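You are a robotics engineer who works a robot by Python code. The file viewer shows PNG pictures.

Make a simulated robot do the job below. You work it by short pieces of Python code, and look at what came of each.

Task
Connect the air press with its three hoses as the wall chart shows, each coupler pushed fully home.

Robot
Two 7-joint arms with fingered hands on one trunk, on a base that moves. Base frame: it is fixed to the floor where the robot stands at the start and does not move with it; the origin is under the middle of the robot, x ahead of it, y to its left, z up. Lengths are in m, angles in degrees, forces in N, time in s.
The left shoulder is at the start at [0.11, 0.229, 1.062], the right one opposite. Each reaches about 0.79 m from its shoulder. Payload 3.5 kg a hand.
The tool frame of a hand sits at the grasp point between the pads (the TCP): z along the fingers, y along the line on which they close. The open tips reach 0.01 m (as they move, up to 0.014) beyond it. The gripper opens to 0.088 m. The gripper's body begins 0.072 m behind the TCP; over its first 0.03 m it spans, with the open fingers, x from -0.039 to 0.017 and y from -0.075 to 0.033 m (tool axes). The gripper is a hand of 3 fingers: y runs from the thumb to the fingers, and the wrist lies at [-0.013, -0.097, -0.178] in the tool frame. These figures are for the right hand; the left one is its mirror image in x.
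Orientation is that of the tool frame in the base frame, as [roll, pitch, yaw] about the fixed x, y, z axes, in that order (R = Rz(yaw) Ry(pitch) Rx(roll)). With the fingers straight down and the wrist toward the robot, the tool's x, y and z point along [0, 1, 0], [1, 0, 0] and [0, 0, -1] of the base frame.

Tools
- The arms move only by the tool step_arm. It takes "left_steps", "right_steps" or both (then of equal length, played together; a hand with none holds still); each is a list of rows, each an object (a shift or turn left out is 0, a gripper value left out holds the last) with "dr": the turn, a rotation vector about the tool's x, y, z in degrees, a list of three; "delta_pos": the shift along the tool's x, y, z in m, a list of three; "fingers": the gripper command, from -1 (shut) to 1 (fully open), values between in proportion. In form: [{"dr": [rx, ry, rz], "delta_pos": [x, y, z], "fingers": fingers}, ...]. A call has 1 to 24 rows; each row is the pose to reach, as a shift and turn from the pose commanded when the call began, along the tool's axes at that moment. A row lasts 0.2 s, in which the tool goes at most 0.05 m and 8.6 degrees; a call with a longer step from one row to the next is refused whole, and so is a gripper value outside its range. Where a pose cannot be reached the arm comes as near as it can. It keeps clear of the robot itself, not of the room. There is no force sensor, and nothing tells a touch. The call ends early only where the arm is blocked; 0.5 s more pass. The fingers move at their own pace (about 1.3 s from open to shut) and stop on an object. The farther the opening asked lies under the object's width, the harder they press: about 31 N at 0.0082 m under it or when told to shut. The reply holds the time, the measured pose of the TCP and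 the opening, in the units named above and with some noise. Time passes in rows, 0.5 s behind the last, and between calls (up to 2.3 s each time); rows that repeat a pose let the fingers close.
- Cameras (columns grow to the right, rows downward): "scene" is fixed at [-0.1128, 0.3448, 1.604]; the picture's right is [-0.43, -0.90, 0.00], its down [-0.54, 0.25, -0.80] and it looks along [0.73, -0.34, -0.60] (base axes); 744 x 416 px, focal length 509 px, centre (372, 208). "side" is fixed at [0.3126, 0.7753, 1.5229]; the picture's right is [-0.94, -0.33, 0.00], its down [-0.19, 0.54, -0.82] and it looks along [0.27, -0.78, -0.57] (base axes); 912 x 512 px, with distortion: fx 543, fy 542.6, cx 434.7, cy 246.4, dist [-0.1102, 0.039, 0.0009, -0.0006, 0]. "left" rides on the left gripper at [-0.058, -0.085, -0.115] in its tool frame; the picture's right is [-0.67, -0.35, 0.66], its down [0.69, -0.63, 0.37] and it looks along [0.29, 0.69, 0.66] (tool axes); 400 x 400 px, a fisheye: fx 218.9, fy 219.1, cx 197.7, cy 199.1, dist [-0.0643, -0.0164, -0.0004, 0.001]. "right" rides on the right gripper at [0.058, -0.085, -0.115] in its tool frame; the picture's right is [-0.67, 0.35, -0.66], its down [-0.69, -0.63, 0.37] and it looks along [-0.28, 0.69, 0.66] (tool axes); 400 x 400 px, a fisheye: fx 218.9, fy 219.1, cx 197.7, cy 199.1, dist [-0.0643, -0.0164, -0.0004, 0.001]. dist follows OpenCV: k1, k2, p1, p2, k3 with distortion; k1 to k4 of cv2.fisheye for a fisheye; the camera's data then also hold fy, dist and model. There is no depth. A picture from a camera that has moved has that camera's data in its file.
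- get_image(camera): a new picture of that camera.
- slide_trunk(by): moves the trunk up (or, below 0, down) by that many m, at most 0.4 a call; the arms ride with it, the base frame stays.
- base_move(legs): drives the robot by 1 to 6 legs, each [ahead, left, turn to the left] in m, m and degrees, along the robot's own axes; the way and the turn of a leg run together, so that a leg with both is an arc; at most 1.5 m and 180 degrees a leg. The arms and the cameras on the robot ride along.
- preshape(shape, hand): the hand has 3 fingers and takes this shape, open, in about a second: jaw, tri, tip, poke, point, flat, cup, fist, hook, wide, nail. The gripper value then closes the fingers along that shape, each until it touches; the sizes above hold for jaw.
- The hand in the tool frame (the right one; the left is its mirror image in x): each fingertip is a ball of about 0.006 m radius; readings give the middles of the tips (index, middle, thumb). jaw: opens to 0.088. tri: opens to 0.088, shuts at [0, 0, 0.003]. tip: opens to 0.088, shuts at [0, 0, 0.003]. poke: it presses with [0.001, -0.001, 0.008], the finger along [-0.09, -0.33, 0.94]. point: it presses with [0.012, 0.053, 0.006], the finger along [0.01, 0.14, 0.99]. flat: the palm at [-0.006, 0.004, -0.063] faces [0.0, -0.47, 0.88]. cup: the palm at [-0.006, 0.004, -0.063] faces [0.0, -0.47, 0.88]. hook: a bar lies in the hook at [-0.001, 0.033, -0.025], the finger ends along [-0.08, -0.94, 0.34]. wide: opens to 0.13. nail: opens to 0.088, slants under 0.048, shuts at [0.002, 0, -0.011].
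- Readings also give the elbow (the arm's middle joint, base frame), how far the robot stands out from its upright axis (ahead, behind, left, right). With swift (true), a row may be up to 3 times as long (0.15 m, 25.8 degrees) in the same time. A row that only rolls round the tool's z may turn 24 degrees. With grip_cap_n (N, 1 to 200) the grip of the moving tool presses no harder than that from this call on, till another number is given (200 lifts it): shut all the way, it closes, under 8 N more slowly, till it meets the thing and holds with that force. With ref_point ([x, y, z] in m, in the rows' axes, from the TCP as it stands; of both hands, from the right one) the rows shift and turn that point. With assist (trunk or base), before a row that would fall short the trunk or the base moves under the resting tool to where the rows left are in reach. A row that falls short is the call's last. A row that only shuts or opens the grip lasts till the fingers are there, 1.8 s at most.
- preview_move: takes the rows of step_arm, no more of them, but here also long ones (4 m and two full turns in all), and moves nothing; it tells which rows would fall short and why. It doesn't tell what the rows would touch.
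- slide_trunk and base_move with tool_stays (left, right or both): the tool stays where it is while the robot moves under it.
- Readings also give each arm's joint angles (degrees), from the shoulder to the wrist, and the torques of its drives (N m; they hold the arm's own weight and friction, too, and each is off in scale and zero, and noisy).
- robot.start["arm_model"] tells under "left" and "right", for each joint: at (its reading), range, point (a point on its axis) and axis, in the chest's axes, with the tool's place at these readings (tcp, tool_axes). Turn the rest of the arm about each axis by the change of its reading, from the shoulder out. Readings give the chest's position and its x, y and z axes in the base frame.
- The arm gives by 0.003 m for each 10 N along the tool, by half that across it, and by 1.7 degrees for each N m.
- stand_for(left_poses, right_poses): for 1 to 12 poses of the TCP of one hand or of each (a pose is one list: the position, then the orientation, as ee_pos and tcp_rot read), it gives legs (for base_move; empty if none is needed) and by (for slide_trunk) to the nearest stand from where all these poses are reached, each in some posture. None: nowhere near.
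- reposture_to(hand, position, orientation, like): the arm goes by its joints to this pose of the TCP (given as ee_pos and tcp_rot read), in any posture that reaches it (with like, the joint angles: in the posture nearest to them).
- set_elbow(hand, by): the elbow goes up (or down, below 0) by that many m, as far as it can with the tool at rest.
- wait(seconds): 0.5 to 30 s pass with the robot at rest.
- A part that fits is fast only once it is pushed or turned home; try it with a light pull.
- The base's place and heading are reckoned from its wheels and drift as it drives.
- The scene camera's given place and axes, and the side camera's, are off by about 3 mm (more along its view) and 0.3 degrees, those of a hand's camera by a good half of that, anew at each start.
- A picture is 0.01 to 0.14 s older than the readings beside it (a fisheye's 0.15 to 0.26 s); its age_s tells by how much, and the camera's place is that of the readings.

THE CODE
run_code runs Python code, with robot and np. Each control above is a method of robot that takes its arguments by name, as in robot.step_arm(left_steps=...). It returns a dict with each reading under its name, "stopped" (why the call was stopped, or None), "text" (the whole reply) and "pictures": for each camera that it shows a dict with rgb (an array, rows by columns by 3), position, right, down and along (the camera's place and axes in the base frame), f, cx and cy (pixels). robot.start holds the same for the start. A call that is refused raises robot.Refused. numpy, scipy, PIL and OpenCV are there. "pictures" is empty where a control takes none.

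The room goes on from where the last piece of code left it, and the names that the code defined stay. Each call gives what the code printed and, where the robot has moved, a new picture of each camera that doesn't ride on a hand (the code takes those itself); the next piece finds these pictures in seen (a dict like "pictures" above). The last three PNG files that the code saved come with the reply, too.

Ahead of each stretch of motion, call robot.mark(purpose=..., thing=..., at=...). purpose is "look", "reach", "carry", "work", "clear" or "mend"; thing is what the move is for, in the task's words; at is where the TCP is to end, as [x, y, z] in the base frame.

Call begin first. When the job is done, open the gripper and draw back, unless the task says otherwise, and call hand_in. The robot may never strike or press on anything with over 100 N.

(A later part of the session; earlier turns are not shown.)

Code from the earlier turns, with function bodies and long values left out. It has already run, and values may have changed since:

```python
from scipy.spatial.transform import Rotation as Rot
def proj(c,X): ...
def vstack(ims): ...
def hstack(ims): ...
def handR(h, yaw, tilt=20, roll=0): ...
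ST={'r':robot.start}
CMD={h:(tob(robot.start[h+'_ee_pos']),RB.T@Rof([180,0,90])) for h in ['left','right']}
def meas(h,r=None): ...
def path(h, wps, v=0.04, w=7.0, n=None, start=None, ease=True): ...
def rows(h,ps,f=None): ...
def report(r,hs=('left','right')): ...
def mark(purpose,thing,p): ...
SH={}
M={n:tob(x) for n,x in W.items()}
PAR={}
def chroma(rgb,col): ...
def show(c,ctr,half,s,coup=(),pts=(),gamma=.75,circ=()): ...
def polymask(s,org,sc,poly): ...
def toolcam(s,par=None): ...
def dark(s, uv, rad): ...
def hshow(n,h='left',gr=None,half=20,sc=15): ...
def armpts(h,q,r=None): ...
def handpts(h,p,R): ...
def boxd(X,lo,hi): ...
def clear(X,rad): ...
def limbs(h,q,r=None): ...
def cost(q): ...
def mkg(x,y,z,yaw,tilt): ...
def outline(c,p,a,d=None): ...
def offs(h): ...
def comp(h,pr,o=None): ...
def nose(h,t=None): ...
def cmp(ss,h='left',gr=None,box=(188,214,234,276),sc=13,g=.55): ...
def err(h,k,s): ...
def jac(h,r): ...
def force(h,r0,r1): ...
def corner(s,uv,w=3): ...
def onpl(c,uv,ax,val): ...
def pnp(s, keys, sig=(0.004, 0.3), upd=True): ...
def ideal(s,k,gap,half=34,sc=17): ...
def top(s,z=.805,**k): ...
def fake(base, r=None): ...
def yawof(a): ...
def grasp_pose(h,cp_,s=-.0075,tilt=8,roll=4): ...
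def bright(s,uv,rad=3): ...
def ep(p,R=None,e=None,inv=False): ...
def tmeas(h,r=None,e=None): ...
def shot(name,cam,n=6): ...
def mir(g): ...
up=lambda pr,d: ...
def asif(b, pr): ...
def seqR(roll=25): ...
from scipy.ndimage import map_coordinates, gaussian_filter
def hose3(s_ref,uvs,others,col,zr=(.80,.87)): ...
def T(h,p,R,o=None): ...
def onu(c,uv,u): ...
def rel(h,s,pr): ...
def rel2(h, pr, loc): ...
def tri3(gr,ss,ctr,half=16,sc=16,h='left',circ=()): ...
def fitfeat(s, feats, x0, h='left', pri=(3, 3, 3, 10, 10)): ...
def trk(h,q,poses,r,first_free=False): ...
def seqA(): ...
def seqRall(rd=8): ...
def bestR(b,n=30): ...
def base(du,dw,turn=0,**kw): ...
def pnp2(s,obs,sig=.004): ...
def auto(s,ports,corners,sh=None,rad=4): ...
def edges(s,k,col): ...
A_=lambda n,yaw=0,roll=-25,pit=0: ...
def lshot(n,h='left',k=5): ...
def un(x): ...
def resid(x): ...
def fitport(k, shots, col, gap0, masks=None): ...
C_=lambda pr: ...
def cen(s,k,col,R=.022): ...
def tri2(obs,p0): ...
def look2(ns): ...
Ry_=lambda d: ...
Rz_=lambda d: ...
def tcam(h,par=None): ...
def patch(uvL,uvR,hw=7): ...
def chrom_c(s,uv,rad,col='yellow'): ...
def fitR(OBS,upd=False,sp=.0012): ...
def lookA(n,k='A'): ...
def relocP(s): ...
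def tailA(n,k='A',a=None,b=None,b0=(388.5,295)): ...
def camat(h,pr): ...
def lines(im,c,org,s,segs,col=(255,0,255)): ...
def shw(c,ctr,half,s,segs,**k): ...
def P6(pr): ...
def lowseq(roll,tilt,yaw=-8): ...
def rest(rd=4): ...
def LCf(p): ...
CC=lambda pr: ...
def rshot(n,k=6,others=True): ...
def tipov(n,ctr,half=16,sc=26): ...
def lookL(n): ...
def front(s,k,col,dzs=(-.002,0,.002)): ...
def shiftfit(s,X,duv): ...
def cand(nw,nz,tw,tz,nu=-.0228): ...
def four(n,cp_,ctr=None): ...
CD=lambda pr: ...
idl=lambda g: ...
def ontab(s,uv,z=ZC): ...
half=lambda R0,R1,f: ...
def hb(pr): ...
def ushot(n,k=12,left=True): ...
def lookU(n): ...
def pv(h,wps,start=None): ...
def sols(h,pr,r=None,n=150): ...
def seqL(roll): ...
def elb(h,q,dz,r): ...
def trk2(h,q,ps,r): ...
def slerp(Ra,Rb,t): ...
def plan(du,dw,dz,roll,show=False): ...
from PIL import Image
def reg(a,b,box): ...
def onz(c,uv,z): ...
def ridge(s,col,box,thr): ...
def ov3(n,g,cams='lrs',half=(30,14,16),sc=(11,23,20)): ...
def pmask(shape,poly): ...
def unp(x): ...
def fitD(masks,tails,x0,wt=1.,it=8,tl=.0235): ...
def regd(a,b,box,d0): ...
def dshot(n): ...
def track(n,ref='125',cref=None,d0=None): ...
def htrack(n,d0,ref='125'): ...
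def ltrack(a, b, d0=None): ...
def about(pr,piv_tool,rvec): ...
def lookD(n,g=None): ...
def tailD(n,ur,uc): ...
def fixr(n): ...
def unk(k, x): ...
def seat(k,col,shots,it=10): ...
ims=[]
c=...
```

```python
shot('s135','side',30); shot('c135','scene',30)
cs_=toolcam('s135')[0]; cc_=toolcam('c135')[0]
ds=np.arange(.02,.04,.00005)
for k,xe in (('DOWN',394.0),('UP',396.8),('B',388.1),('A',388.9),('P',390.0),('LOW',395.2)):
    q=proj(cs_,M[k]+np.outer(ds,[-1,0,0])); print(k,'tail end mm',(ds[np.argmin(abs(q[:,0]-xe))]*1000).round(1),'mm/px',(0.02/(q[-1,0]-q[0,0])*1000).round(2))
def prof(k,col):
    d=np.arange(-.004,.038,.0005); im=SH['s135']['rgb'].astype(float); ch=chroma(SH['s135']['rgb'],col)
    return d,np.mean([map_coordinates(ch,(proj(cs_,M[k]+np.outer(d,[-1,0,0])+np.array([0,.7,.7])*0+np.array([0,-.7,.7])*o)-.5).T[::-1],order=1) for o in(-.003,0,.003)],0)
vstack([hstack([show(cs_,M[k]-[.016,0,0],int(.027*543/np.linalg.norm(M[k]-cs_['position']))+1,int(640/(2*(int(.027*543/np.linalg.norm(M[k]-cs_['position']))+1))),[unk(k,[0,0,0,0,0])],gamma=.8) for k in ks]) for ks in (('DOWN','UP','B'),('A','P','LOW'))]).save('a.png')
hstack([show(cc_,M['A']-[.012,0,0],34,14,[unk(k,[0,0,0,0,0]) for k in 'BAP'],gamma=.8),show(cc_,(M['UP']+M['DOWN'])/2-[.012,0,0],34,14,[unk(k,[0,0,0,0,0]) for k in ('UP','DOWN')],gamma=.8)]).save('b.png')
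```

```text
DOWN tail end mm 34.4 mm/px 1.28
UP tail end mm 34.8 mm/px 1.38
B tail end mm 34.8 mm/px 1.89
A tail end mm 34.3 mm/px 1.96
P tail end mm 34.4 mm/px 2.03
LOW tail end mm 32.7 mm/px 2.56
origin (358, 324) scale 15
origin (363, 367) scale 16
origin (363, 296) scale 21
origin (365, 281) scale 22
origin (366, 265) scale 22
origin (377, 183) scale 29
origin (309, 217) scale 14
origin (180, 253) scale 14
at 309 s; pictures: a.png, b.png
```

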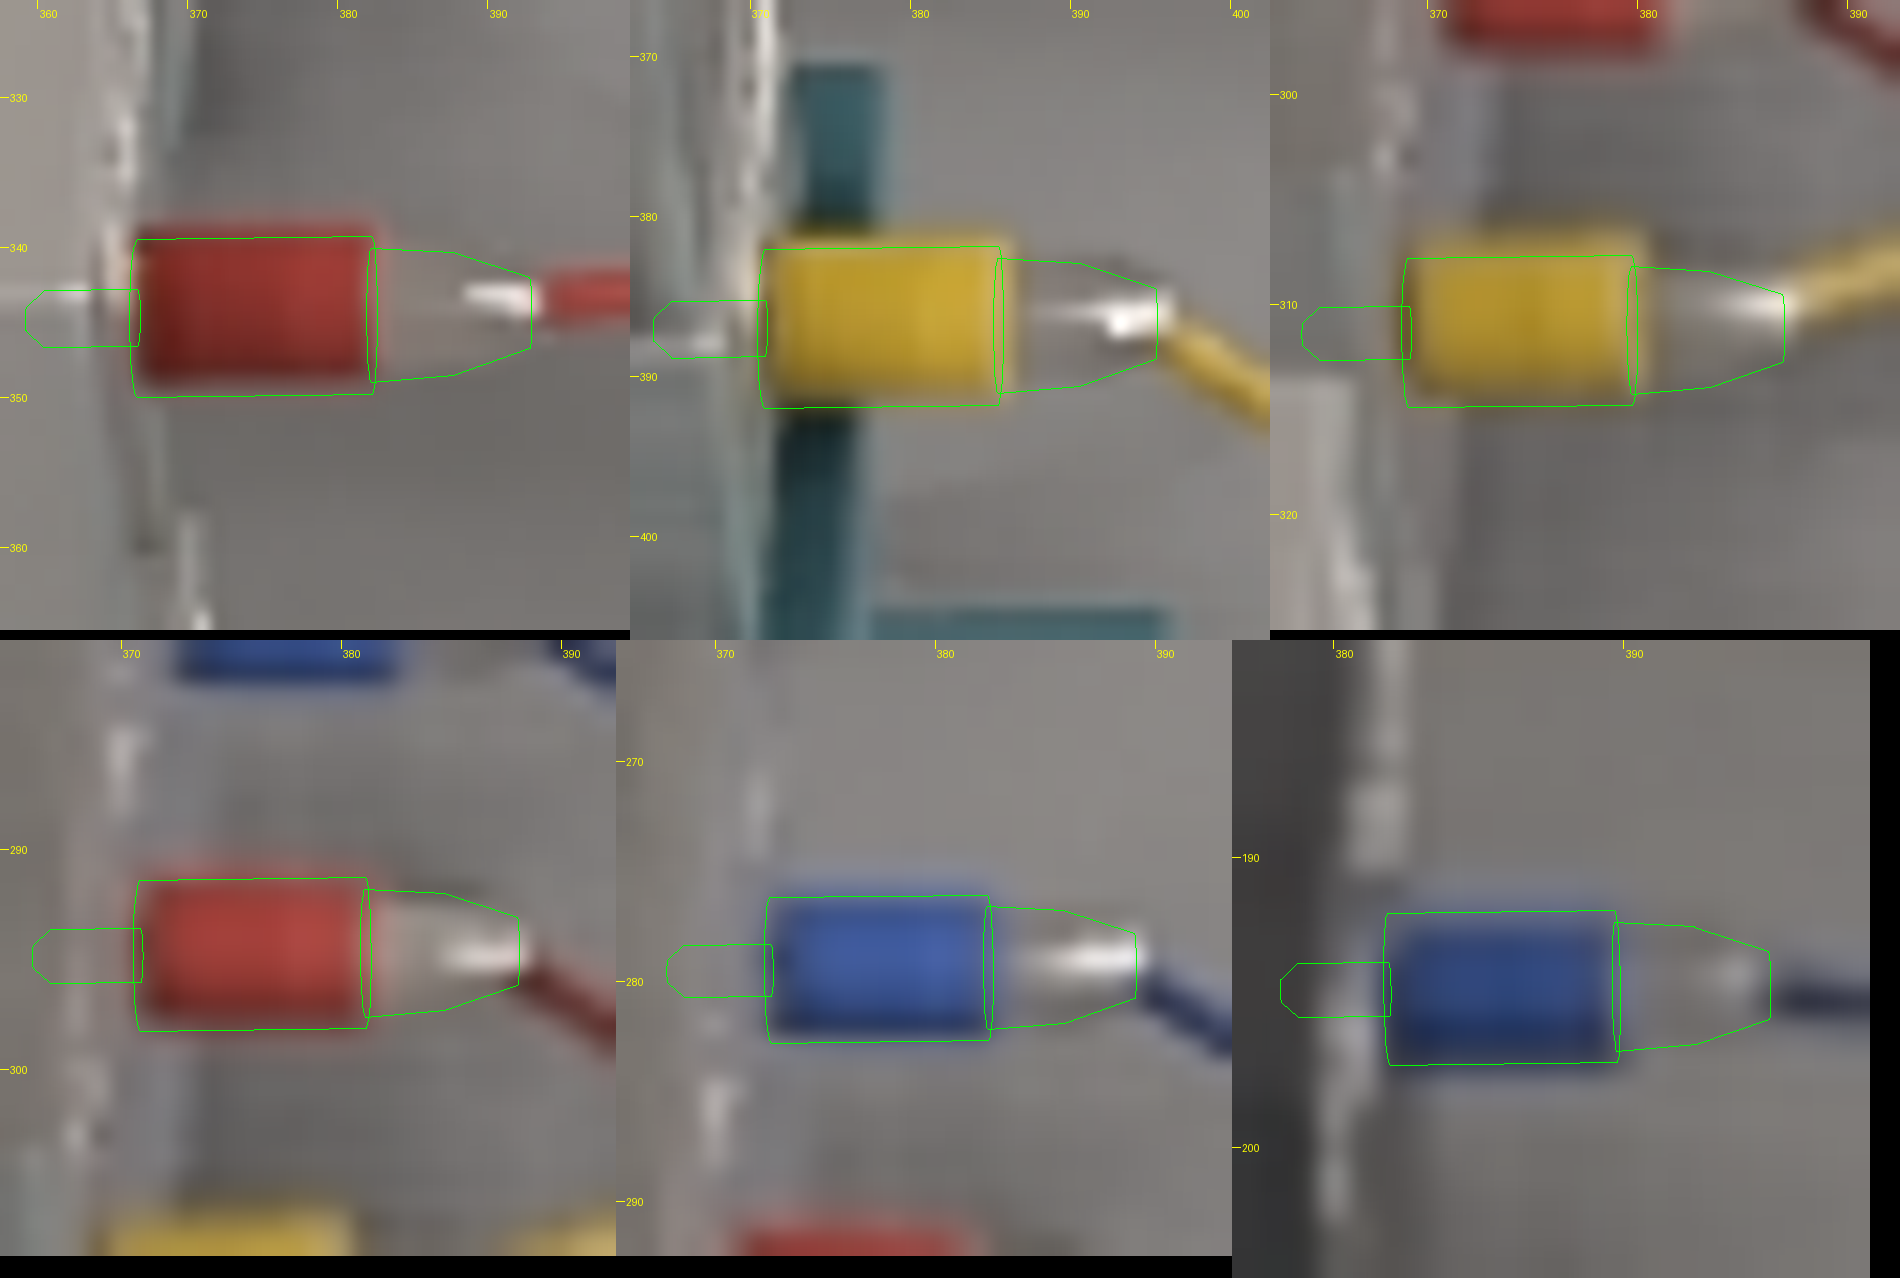

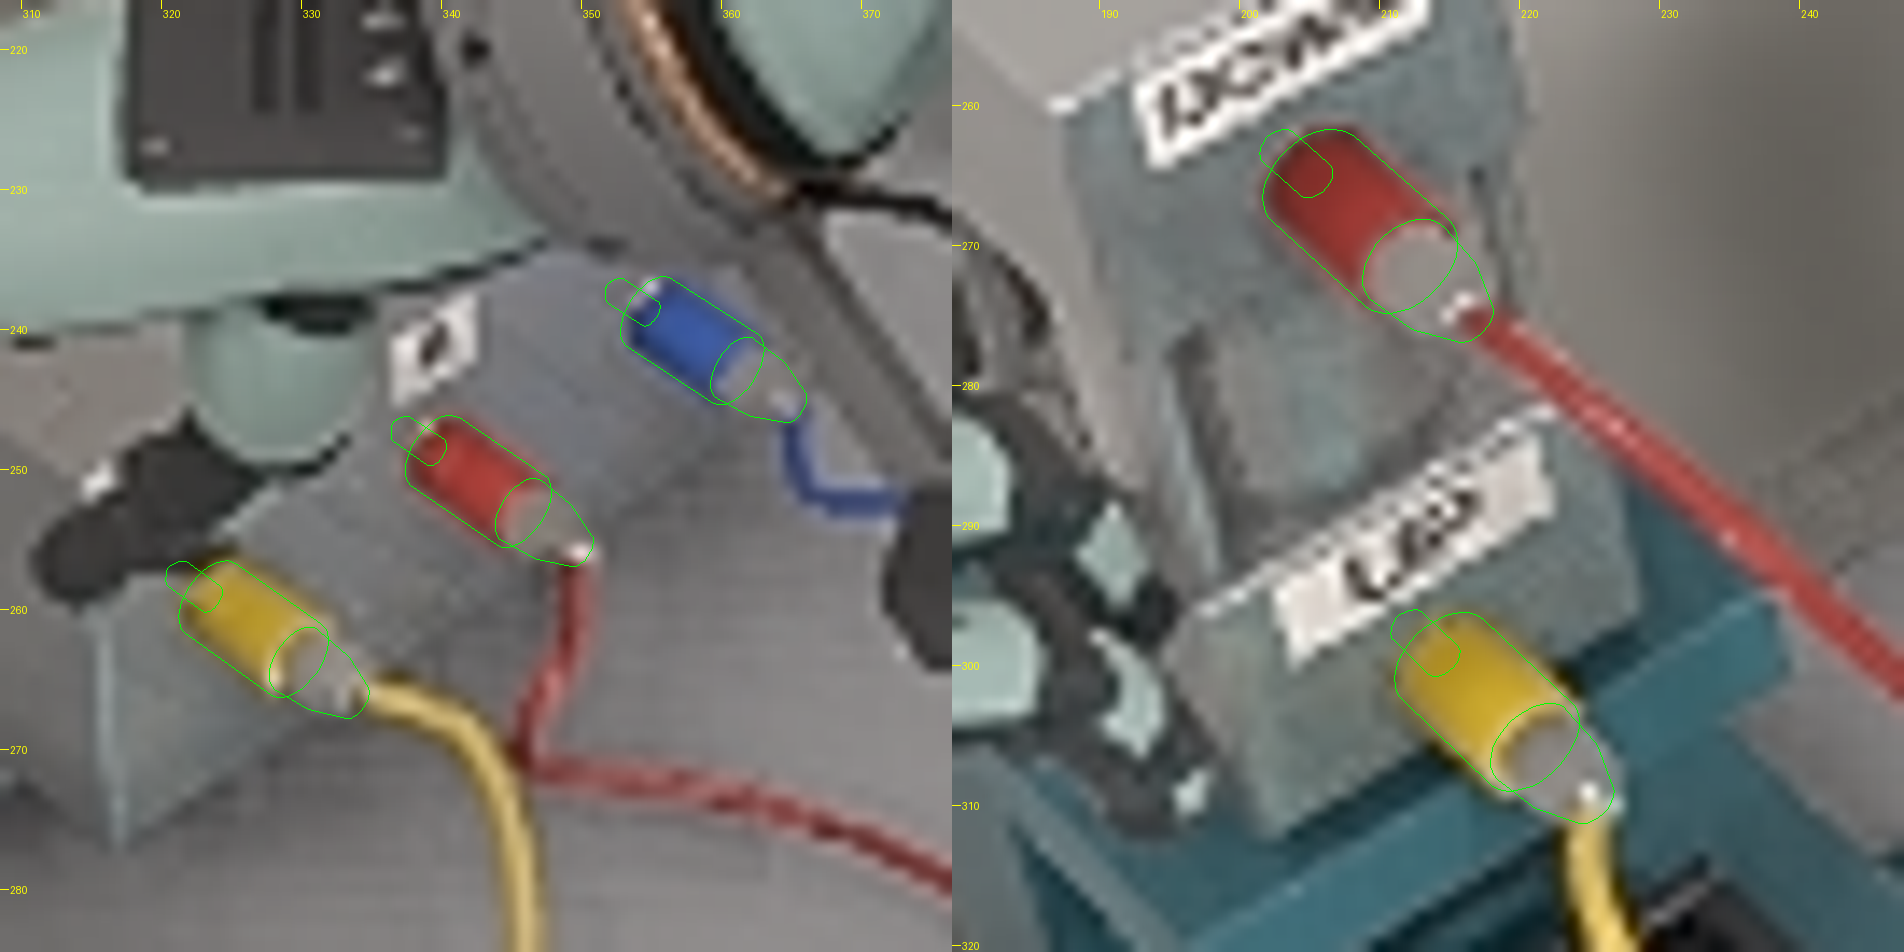

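```python
r=ST['r']
LE=(np.array([.47,.28,1.07]),slerp(CMD['left'][1],np.array([[.6578,.3647,.6589],[.3596,-.9208,.1507],[.6617,.1379,-.7369]]),.6))
LE=(LE[0],Rot.from_matrix(LE[1]).as_matrix())
RE=(np.array([.50,-.13,1.05]),slerp(CMD['right'][1],handR('right',-25,35,15),.8))
pl=path('left',[LE],n=9); pr_=path('right',[RE],n=9); N=max(len(pl),len(pr_)); pl+=[pl[-1]]*(N-len(pl)); pr_+=[pr_[-1]]*(N-len(pr_))
ok=True
for h,ps in (('left',pl),('right',pr_)):
    t=trk2(h,np.array(r[h+'_joint angles']),ps,r); o=pv(h,ps)['text']; print(h,N,t['marg'],t['clear'],o[:60]); ok&='every row is in reach' in o and t['err']<1e-3
if ok:
    mark('clear','connected hoses',LE[0])
    f=[float(x) for x in np.clip(np.linspace(-.4,1.3,N),-1,1)]
    r=robot.step_arm(left_steps=rows('left',pl,f),right_steps=rows('right',pr_,f)); CMD['left']=pl[-1]; CMD['right']=pr_[-1]; report(r)
    shot('s136','side',14); shot('c136','scene',10)
    for k,col in (('DOWN','red'),('UP','yellow'),('B','yellow'),('A','red'),('P','blue'),('LOW','blue')): print(k,edges('s136',k,col))
    Image.fromarray(np.clip(SH['c136']['rgb'],0,255).astype('uint8')).crop((140,20,500,400)).resize((1260,1330),Image.BICUBIC).save('a.png')
```

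```text
left 9 [ 98.  75. 111.  29.   4.  57. 150.] 0.169 every row is in reach
left fingertips at the last pose, as n
right 9 [ 80.  68. 100.  14.  76.  82. 125.] 0.167 every row is in reach
right fingertips at the last pose, as 
left t 311.5 tcp [0.4703 0.2816 1.0718] err mm [0.3 1.6 1.8] rot err [-0.2 -0.2 -0.3] open 0.0785 
  q [31.6, 72.2, 37.5, 115.1, 143.1, -100.8, -12.2] elbow [0.222 0.49  0.963] tq [5.26, 9.88, 3.68, -0.36, 0.1, 0.55, 0.04] 
  tips [[-0.005, 0.0489, 0.0017], [0.0089, 0.0501, 0.0039], [-0.0004, -0.0507, 0.0011]]
right t 311.5 tcp [ 0.5    -0.1321  1.0504] err mm [-0.  -2.1  0.4] rot err [ 0.3  0.2 -0.3] open 0.0826 
  q [89.9, 67.0, -37.8, 130.5, 88.3, -81.5, 39.6] elbow [ 0.304 -0.478  1.07 ] tq [11.17, 4.51, 4.46, -1.59, -0.43, 0.13, 0.14] 
  tips [[0.0048, 0.0495, 0.0029], [-0.0094, 0.0495, 0.0027], [-0.0001, -0.0499, 0.0013]]
DOWN [ 0.1 20.5]
UP [ 0.9 20.9]
B [ 0.7 20.7]
A [ 1.  20.6]
P [ 1.2 20.6]
LOW [ 0.8 19.5]
at 317 s; pictures: scene, side, a.png
```

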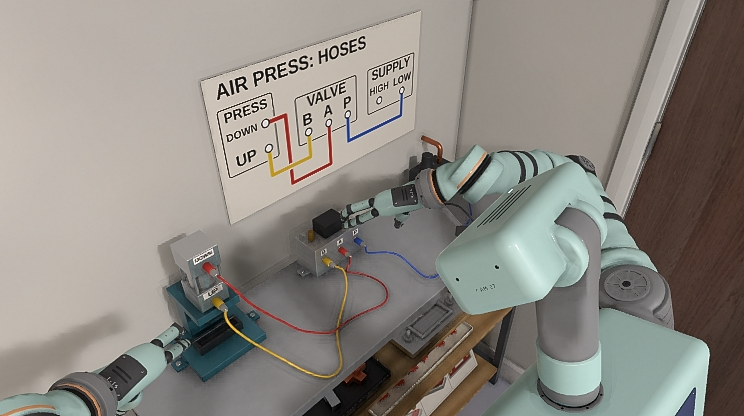

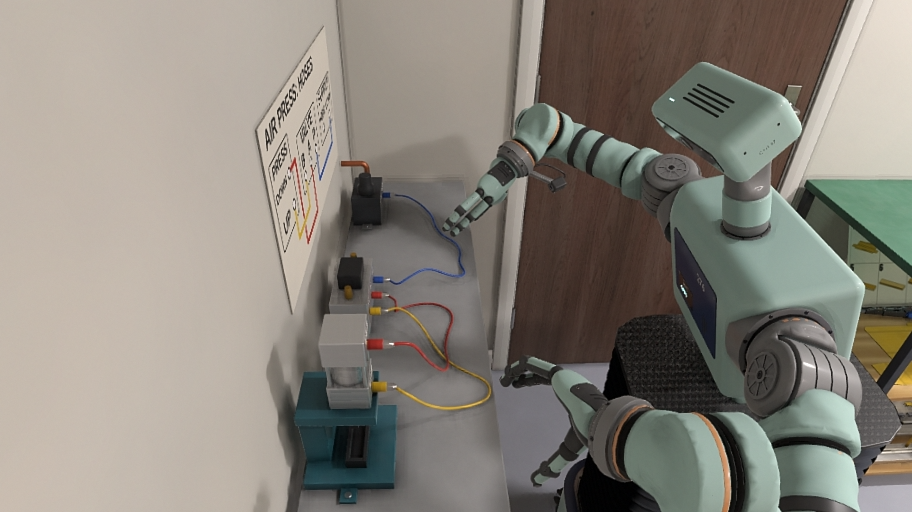

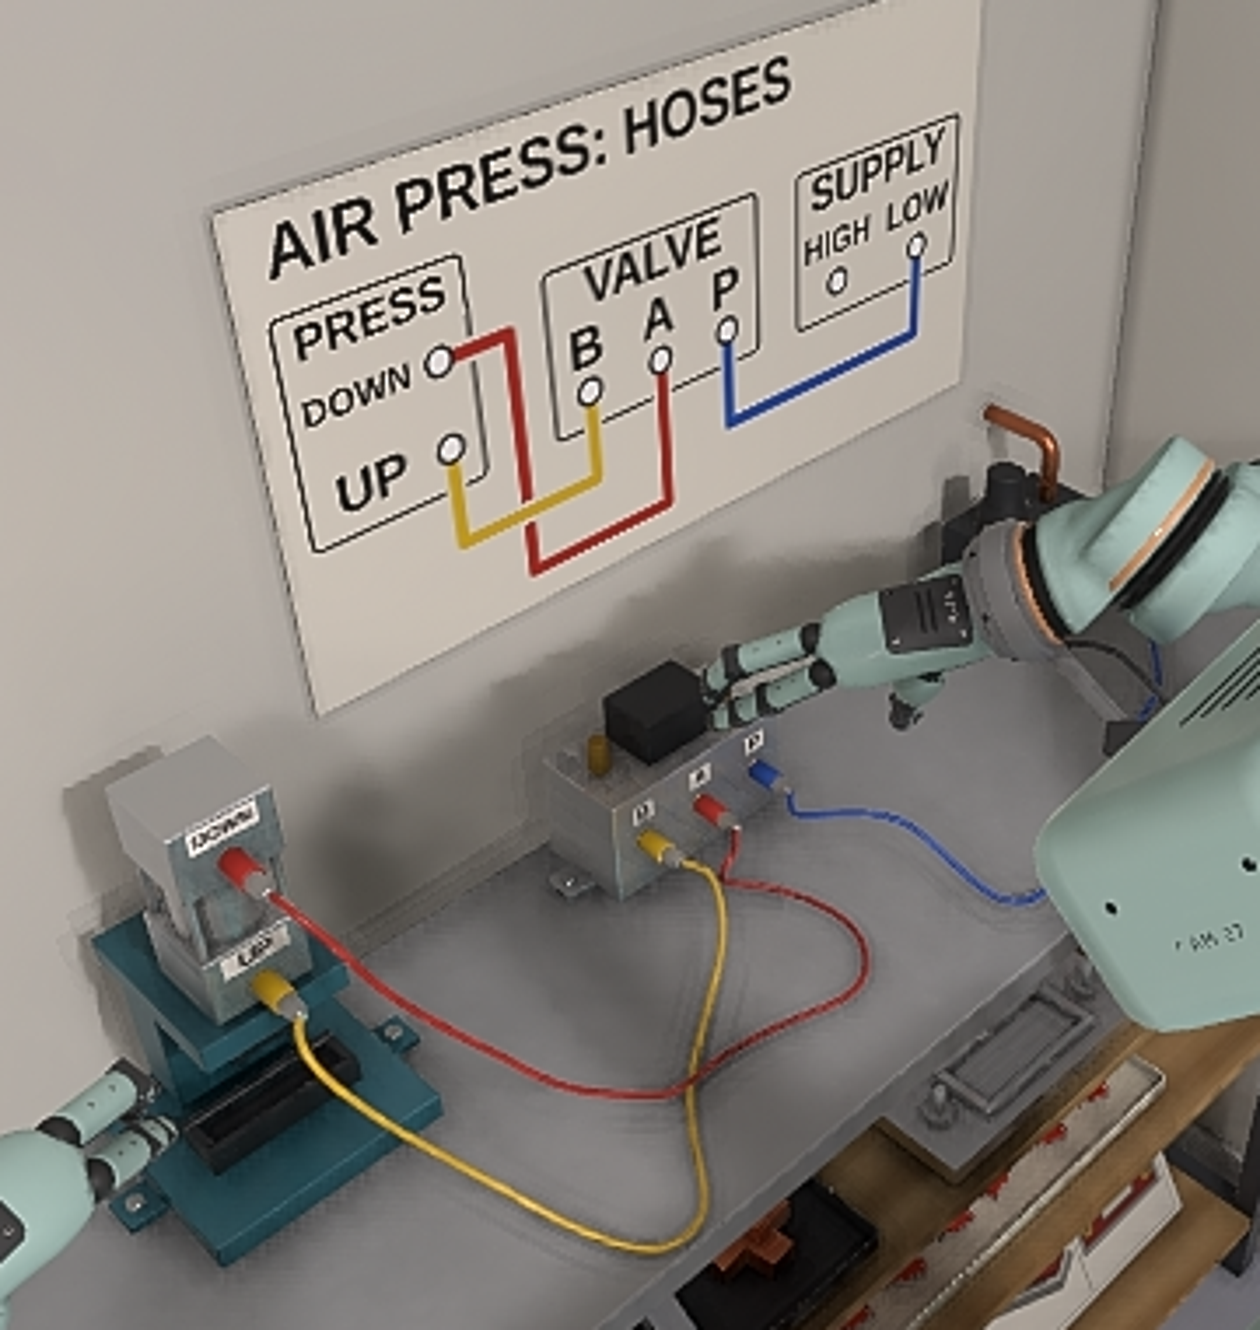

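Request:
hand_in()

```text
Handed in.
```

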